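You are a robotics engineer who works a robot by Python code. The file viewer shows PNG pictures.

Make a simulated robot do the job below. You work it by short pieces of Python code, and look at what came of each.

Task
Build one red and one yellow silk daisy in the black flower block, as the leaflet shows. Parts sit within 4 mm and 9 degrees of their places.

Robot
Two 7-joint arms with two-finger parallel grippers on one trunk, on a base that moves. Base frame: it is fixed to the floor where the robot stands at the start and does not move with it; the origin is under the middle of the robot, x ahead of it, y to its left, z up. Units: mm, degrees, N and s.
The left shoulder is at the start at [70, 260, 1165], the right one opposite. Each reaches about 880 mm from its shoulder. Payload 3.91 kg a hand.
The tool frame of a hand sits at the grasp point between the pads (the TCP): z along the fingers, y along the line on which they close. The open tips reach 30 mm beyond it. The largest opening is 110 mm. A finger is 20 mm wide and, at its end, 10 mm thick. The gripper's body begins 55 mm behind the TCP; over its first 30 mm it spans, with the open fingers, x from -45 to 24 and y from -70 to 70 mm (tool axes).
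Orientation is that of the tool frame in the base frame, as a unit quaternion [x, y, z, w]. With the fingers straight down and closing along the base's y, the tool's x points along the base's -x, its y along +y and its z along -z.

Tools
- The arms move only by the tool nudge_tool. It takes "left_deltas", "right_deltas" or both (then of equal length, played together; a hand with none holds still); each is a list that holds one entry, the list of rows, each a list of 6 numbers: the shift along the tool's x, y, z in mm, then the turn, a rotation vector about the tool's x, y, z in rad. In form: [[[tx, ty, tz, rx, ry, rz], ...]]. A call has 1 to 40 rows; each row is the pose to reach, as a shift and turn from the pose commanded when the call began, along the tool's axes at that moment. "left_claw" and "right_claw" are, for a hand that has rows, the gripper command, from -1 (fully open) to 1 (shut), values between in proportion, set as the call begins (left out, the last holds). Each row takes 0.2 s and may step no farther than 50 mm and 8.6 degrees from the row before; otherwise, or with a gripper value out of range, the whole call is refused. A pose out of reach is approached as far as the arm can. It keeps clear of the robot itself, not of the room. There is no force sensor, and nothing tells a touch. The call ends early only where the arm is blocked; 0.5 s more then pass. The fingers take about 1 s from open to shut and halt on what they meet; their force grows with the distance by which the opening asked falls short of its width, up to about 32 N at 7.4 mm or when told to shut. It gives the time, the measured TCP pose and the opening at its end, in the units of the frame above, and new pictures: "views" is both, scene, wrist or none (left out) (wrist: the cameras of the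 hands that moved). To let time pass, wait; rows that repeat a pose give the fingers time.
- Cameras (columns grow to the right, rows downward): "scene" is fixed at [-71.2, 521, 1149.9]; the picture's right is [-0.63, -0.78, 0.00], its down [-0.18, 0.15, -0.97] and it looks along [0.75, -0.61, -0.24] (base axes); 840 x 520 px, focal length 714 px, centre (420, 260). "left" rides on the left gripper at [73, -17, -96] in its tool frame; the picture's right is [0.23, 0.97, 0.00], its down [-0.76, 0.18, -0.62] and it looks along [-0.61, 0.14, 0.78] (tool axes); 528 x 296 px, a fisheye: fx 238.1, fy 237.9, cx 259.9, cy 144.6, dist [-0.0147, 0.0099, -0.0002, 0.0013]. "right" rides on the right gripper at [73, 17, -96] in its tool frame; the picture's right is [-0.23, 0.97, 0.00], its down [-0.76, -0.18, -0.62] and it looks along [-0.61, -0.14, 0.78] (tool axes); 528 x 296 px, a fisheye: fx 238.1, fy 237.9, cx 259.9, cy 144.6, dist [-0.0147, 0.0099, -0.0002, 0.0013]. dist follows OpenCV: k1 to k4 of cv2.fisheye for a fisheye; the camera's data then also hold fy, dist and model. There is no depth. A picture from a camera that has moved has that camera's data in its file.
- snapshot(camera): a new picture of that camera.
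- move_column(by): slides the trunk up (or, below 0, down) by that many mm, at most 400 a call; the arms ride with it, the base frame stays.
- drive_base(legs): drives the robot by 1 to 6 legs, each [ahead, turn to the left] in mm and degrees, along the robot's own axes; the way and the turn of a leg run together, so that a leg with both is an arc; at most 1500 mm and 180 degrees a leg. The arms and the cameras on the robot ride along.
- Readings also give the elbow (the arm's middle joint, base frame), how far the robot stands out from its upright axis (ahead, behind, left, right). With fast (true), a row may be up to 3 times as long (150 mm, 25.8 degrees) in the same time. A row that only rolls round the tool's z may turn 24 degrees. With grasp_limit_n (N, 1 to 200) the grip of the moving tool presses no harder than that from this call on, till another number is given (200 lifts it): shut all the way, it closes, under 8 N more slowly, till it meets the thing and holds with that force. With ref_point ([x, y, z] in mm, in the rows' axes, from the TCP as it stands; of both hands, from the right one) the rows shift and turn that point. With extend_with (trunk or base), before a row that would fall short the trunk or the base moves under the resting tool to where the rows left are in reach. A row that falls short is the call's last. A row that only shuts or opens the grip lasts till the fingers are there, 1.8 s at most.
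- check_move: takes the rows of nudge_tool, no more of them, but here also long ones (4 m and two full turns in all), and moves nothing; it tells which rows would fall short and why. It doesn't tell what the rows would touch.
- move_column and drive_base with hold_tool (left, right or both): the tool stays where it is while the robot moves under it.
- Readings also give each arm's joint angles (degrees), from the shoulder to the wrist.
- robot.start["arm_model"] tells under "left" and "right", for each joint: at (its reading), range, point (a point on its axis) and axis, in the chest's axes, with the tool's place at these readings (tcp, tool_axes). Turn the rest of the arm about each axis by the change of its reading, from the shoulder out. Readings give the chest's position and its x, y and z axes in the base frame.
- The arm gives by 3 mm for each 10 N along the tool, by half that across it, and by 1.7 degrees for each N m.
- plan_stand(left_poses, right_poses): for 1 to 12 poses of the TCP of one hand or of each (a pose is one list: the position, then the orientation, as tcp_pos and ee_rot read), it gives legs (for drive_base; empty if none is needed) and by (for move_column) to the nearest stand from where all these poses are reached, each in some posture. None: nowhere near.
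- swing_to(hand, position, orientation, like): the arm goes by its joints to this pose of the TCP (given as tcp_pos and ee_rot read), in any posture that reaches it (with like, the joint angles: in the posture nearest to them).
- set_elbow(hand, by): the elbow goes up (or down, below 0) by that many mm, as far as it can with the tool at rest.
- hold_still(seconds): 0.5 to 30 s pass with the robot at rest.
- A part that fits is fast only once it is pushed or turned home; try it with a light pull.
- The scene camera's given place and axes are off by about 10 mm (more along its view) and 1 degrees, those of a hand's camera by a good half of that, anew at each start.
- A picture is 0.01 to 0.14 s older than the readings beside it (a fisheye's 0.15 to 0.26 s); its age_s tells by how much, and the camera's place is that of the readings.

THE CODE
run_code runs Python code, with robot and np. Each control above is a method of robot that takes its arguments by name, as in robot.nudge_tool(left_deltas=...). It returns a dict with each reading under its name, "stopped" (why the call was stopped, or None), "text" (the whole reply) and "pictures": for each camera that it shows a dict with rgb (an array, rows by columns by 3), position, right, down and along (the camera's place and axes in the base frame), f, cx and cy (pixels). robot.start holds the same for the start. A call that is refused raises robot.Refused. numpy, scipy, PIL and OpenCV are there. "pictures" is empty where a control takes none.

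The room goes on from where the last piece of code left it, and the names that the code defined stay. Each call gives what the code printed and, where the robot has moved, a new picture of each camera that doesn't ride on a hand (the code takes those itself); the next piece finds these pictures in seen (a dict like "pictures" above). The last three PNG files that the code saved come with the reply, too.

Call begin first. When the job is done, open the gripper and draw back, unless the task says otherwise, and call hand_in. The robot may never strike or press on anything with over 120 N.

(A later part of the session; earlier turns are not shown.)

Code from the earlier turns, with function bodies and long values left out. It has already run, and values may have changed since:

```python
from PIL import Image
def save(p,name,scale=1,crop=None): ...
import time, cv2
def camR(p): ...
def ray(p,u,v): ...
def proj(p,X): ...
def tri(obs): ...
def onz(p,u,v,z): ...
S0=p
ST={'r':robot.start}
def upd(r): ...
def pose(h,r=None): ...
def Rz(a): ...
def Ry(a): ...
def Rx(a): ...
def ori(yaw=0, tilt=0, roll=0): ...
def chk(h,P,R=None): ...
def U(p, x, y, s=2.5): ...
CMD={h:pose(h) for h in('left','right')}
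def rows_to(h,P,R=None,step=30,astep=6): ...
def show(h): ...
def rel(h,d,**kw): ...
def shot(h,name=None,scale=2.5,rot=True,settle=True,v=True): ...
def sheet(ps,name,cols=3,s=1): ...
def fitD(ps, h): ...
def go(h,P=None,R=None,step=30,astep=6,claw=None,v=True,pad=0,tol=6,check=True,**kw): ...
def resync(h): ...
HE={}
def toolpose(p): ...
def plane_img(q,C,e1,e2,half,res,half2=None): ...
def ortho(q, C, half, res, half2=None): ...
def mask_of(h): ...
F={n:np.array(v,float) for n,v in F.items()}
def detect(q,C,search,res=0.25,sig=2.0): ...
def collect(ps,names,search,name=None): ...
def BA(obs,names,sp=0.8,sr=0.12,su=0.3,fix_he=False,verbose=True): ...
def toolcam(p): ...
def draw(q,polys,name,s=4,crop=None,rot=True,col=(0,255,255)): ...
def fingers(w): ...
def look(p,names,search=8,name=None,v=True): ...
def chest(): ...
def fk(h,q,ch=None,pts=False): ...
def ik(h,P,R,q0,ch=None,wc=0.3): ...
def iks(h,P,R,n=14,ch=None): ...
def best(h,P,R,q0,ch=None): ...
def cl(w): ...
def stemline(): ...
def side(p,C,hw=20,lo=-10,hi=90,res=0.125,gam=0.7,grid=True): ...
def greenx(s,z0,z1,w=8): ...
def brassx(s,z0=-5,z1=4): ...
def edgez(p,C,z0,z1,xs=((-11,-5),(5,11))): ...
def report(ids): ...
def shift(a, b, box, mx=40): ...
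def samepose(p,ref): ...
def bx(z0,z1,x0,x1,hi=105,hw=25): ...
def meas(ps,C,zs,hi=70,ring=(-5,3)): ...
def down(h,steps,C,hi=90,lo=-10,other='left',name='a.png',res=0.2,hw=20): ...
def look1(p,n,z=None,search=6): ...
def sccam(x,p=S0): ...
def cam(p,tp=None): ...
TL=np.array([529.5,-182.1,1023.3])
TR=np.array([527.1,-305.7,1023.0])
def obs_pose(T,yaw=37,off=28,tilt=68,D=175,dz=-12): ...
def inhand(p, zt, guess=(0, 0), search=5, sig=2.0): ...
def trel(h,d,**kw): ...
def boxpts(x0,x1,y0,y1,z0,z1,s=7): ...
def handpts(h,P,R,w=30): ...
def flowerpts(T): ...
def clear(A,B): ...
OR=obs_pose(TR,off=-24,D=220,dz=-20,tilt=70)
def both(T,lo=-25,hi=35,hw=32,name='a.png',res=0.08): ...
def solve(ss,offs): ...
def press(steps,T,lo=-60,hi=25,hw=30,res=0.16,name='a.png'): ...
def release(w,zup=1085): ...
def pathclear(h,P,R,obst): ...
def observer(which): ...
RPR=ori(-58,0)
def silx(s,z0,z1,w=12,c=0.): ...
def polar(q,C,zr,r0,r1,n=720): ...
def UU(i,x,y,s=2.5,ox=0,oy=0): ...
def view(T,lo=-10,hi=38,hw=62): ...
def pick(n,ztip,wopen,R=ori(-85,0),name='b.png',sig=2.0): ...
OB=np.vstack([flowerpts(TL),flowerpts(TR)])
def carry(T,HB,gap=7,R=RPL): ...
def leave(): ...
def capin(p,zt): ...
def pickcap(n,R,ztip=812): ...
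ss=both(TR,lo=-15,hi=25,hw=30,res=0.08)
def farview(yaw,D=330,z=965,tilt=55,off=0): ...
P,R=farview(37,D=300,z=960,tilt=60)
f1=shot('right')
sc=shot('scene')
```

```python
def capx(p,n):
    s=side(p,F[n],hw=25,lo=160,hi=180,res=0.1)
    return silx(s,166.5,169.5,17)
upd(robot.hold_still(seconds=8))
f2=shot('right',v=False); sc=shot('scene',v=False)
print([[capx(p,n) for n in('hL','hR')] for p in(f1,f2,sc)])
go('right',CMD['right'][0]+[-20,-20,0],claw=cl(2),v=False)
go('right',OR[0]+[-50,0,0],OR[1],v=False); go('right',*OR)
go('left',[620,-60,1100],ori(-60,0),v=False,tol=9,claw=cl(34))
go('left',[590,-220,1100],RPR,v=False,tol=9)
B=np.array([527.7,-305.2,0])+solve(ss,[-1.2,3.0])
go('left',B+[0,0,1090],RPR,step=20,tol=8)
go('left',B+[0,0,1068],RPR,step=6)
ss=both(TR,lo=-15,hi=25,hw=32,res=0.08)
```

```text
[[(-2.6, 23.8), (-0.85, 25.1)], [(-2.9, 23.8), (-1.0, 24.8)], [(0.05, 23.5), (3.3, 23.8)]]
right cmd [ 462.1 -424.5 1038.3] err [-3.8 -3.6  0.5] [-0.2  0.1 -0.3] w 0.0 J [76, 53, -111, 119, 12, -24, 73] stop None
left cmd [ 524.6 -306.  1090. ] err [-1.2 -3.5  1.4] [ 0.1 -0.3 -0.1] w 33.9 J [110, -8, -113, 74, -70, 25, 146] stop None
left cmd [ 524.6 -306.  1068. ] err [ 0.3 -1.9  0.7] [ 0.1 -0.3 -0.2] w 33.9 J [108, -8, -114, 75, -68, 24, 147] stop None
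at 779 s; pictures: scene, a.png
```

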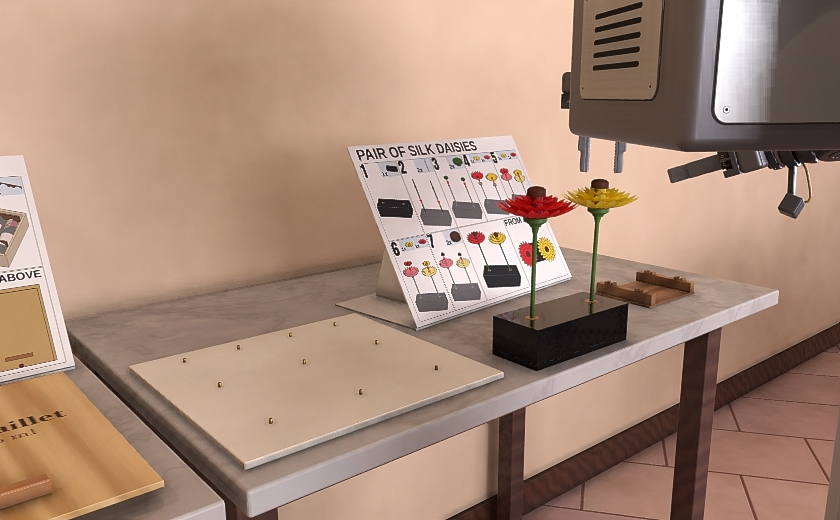

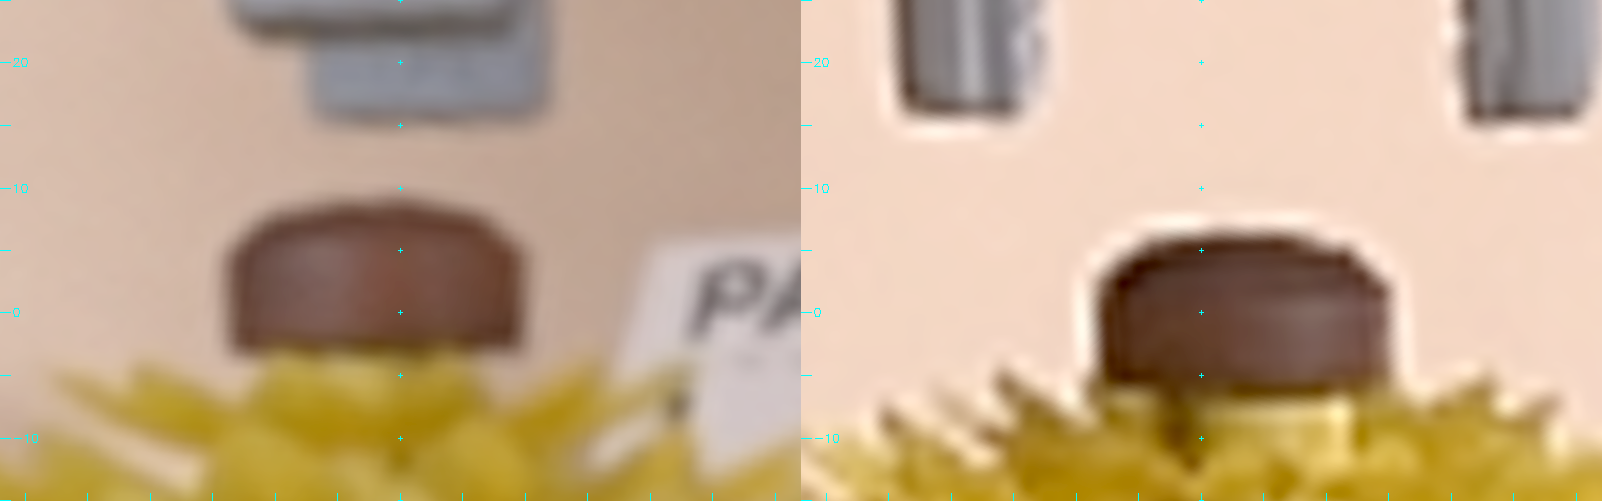

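```python
rel('left',[0,0,-16.5],step=4)
def stat(T):
    o=shot('right',v=False); sc=shot('scene',settle=False,v=False)
    s=[side(p,T,hw=30,lo=-55,hi=15,res=0.15) for p in(o,sc)]
    print([silx(x,-52,-48,9) for x in s]); return np.vstack([x['im'] for x in s])
ims=[stat(TR)]
for d in([1.5,-7.5],[1.0,-2.2],[0.5,-1.5]):
    rel('left',solve(ss,d),step=1,v=False); ims.append(stat(TR))
Image.fromarray(np.hstack(ims)).save('a.png')
```

```text
left cmd [ 524.6 -306.  1051.5] err [ 0.6 -2.2 -0.6] [ 0.1 -0.3 -0.2] w 33.9 J [106, -8, -115, 74, -68, 22, 147] stop None
[(-1.05, 8.7), (2.4, 8.4)]
[(-0.08, 8.2), (-0.68, 7.9)]
[(0.38, 8.0), (-1.8, 8.1)]
[(0.82, 7.6), (-2.55, 8.1)]
at 787 s; pictures: scene, a.png
```

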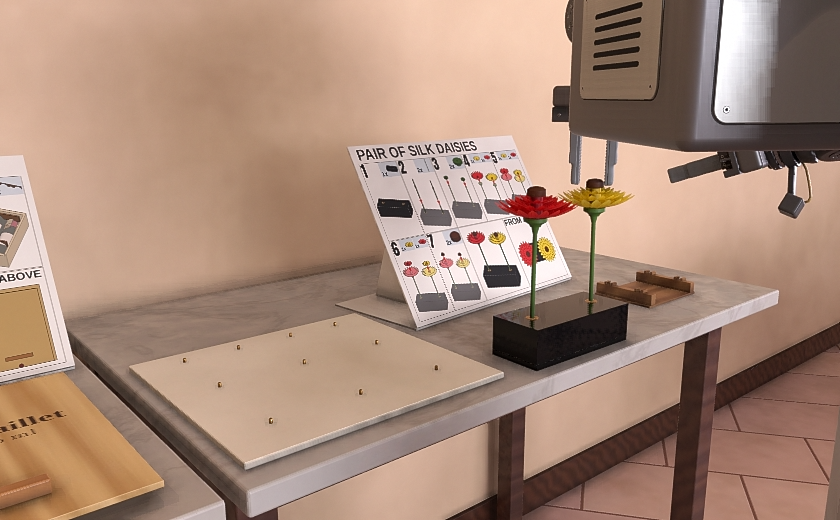

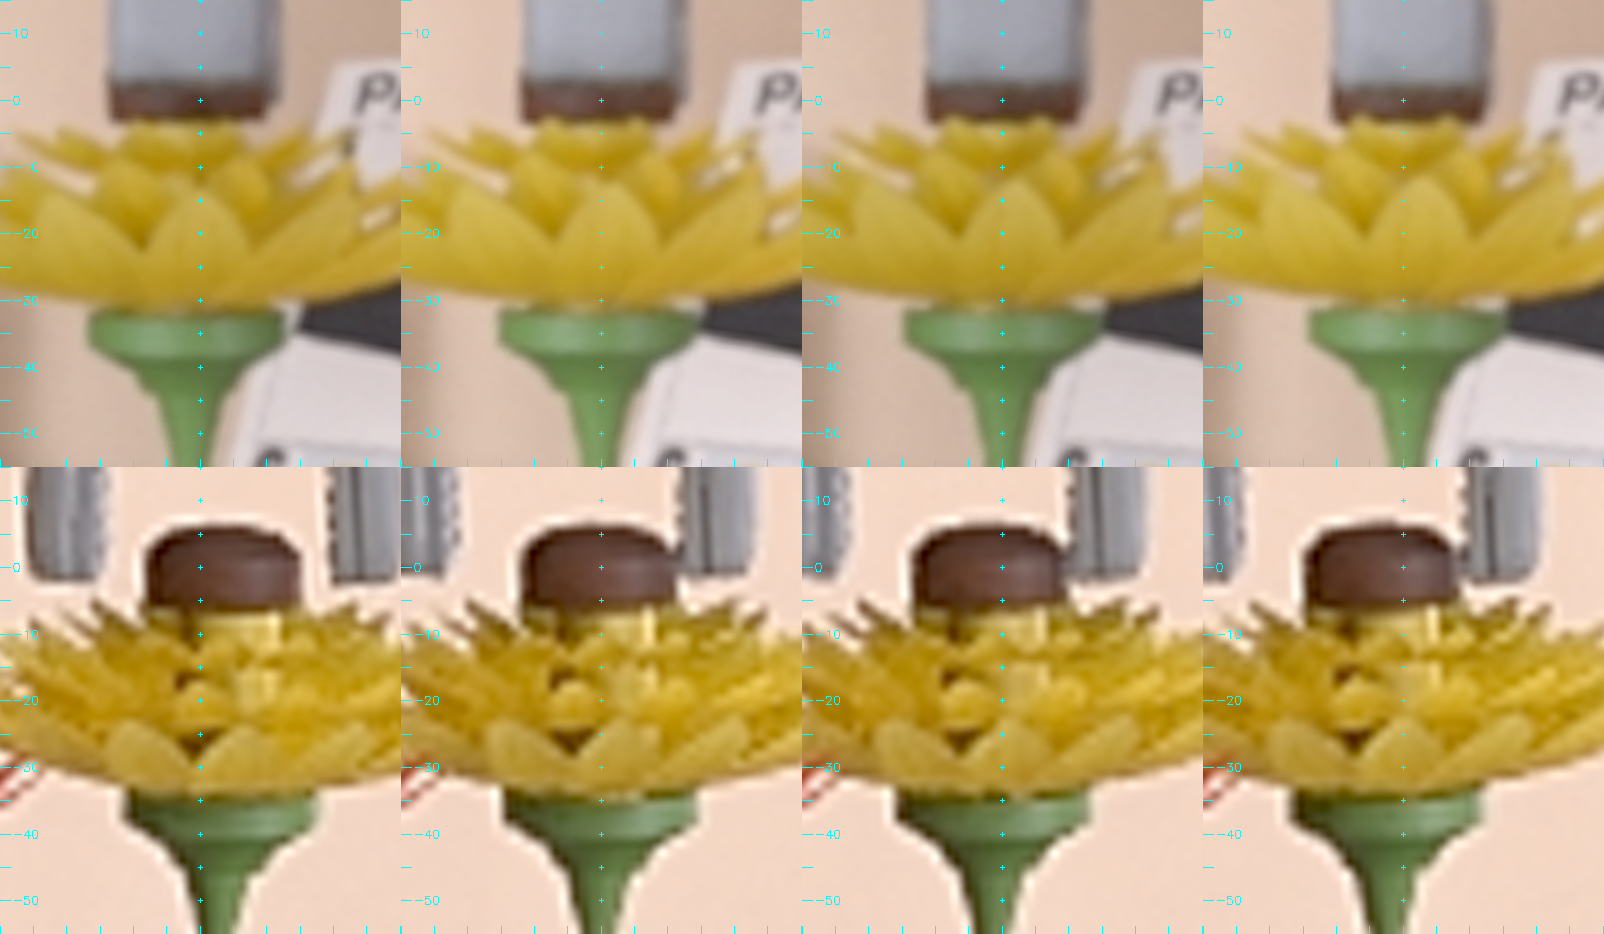

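```python
rel('left',solve(ss,[-0.5,7]),step=1)
go('left',np.r_[CMD['left'][0][:2],1090],step=6)
upd(robot.hold_still(seconds=4))
o=shot('right',v=False); sc=shot('scene',v=False)
print(capx(o,'hR'),[capx(sc,n) for n in('hL','hR')])
leave()
P,R=farview(37,D=300,z=960,tilt=60)
go('right',CMD['right'][0]+[-50,0,0],v=False,tol=8); go('right',P,R,claw=-1,tol=8)
f1=shot('right'); sc=shot('scene')
print([[capx(p,n) for n in('hL','hR')] for p in(f1,sc)])
Image.fromarray(np.hstack([side(p,F[n],hw=25,lo=-12,hi=182,res=0.2)['im'] for p in(f1,sc) for n in('hL','hR')])).save('a.png')
```

```text
left cmd [ 529.4 -305.5 1051.5] err [ 0.8 -0.9  0.2] [ 0.1 -0.3 -0.2] w 33.9 J [106, -8, -115, 74, -68, 22, 146] stop None
left cmd [ 529.4 -305.5 1090. ] err [-1.1 -0.4 -0.3] [ 0.1 -0.3 -0.2] w 33.9 J [110, -7, -114, 75, -69, 26, 146] stop None
(0.65, 23.7) [(0.05, 23.5), (-3.5, 23.6)]
right cmd [ 387.9 -364.3  975.5] err [ 0.6 -1.5 -1.2] [-0.   0.2  0. ] w 109.9 J [77, 54, -117, 120, 0, -6, 65] stop None
shot 416 right
shot 417 scene
[[(-3.2, 24.4), (0.5, 24.8)], [(0.05, 23.5), (-3.5, 23.6)]]
at 805 s; pictures: scene, a.png
```

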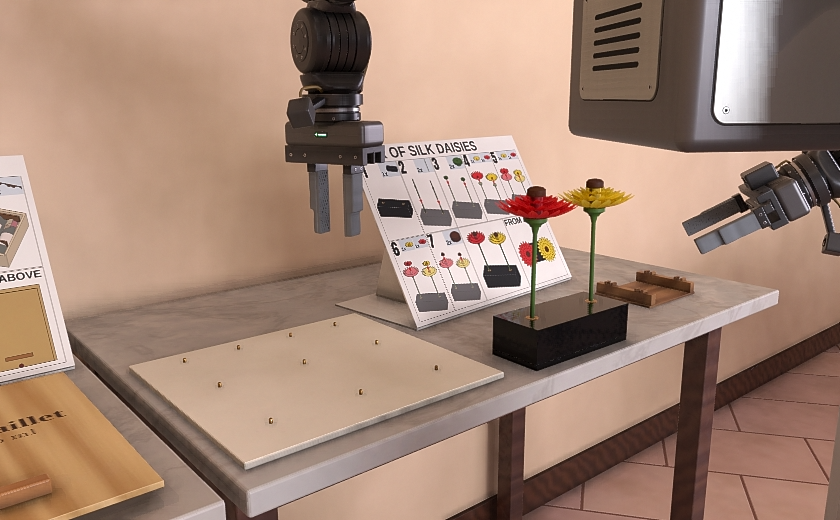

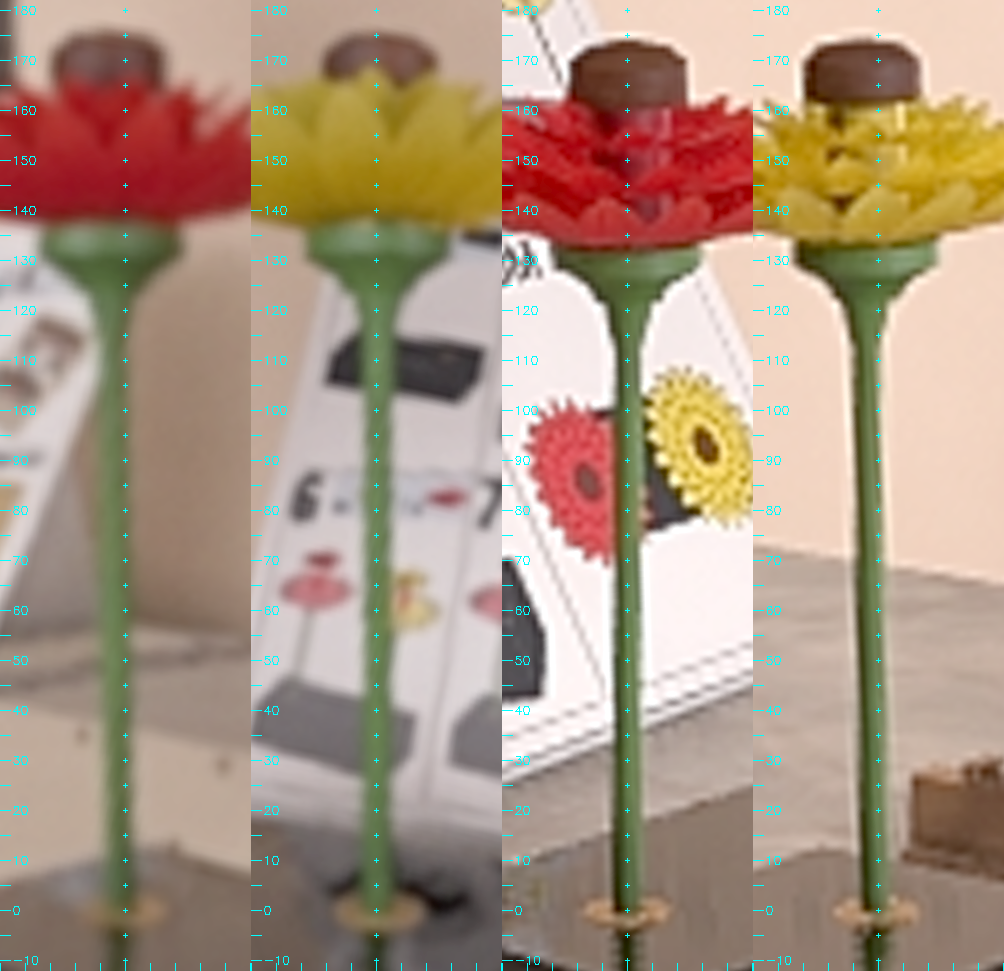

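```python
go('right',[300,-480,1050],ori(37,35),tol=8)
go('left',[620,-60,1120],ori(-60,0),claw=-1,tol=9,v=False)
go('left',[565,-235,1130],ori(-53,0),tol=9)
t=shot('left')
Image.fromarray(ortho(cam(t),[528.3,-243.9,1012],130,0.2,70)).save('a.png')
go('left',[620,-60,1130],ori(-60,0),tol=9,v=False)
go('left',[620,120,1120],ori(-60,0),tol=9)
upd(robot.hold_still(seconds=5))
sc=shot('scene'); print([capx(sc,n) for n in('hL','hR')])
d=np.abs(sc['rgb'].astype(float)-S0['rgb']).mean(2)
Image.fromarray(np.hstack([cv2.resize(x['rgb'][160:390,440:720],None,fx=2.8,fy=2.8,interpolation=cv2.INTER_CUBIC) for x in(S0,sc)])).save('b.png')
print(ST['r']['left_grip_width'],ST['r']['right_grip_width'])
```

```text
right cmd [ 300. -480. 1050.] err [ 1.1 -3.7  0.6] [ 0.3  0.1 -0.3] w 109.9 J [109, 67, -121, 125, -40, 6, 79] stop None
left cmd [ 565. -235. 1130.] err [-1.6 -1.2 -1.1] [ 0.1 -0.2 -0.3] w 109.8 J [115, 5, -112, 88, -71, 26, 151] stop None
shot 418 left
left cmd [ 620.  120. 1120.] err [-1.3 -0.9  0.9] [-0.4 -0.   0.2] w 109.8 J [133, 58, -128, 129, -76, 16, 127] stop None
shot 419 scene
[(0.05, 23.5), (-3.5, 23.6)]
109.8 109.9
at 820 s; pictures: scene, a.png, b.png
```

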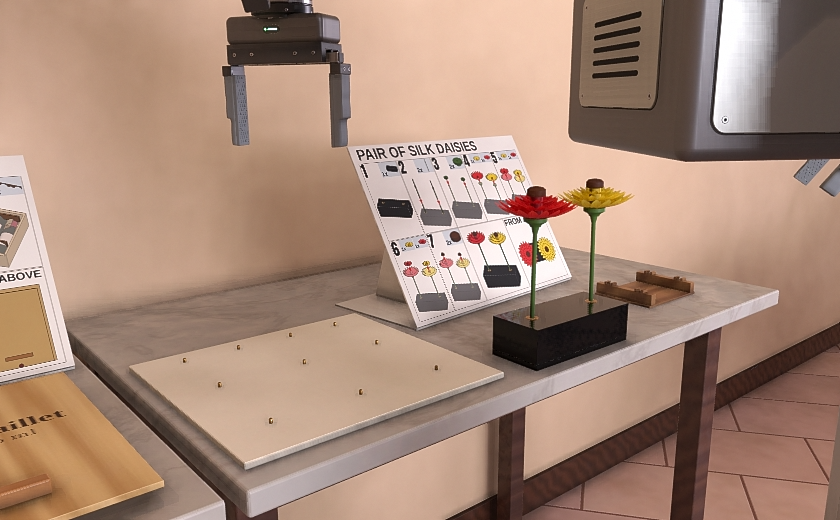

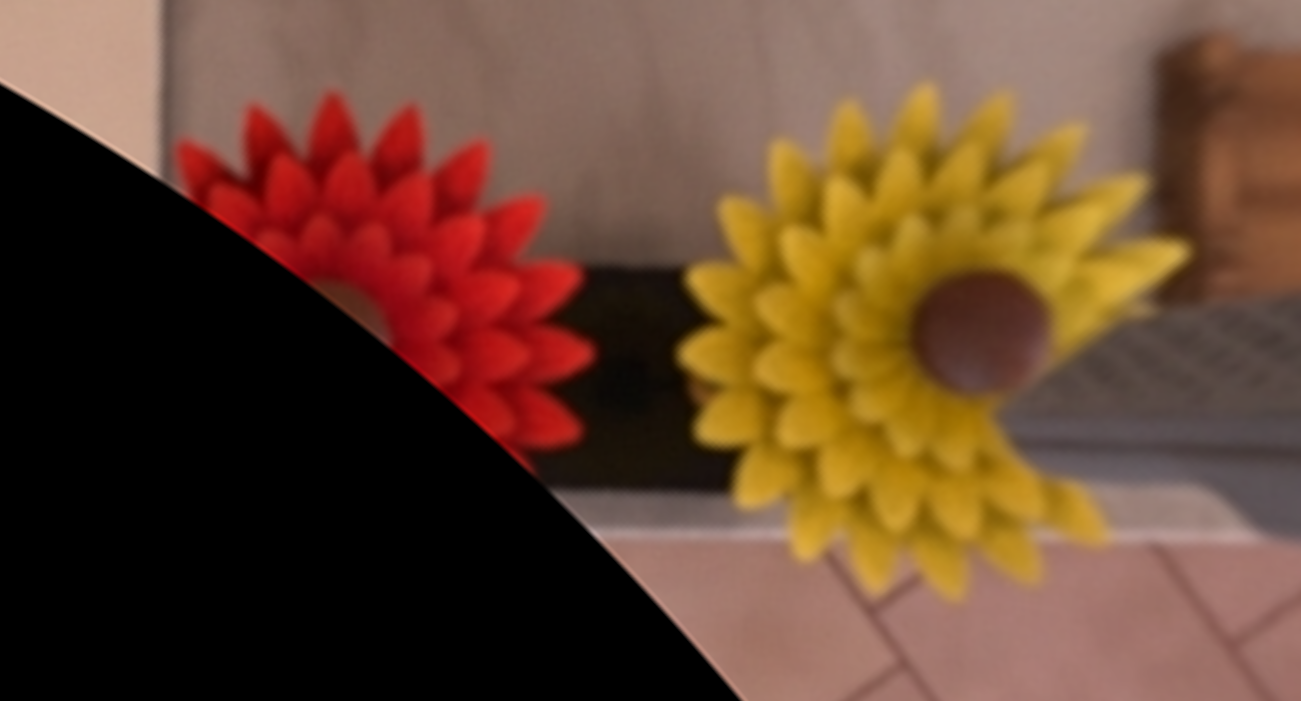

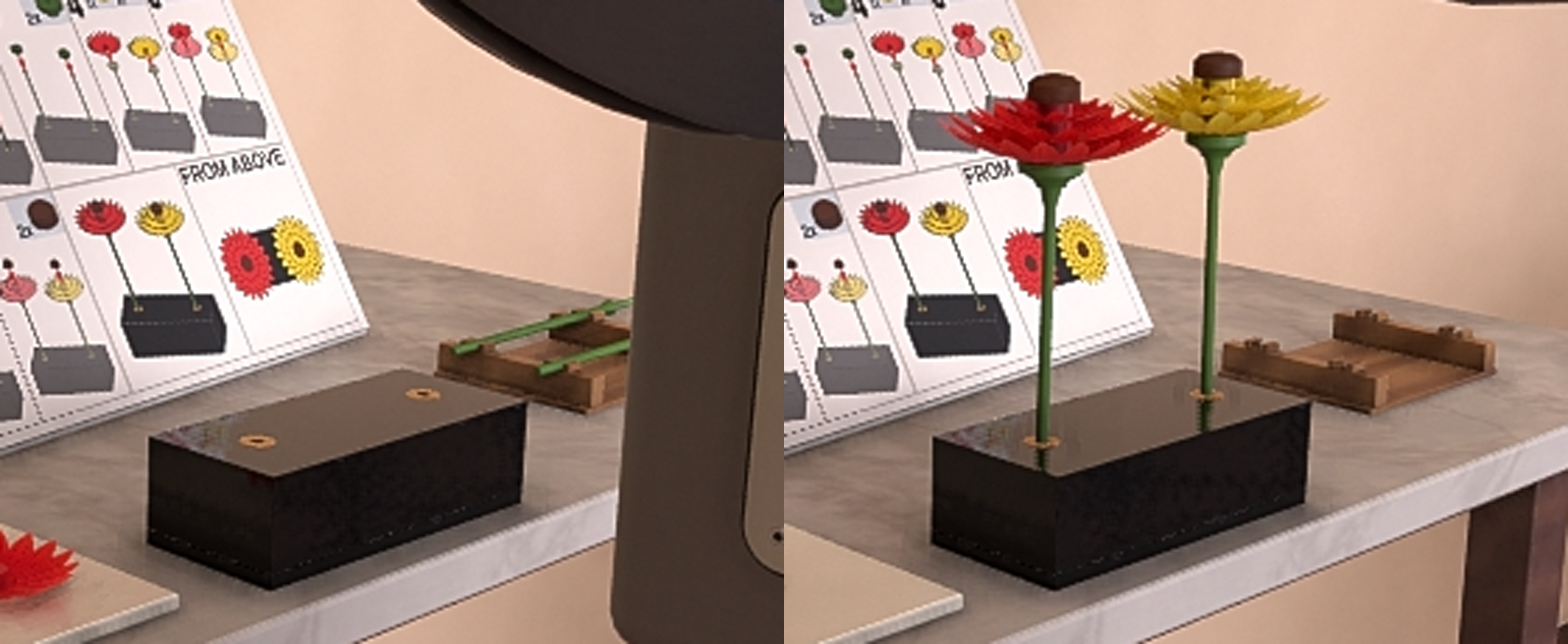

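Request:
hand_in()

```text
Handed in.
```

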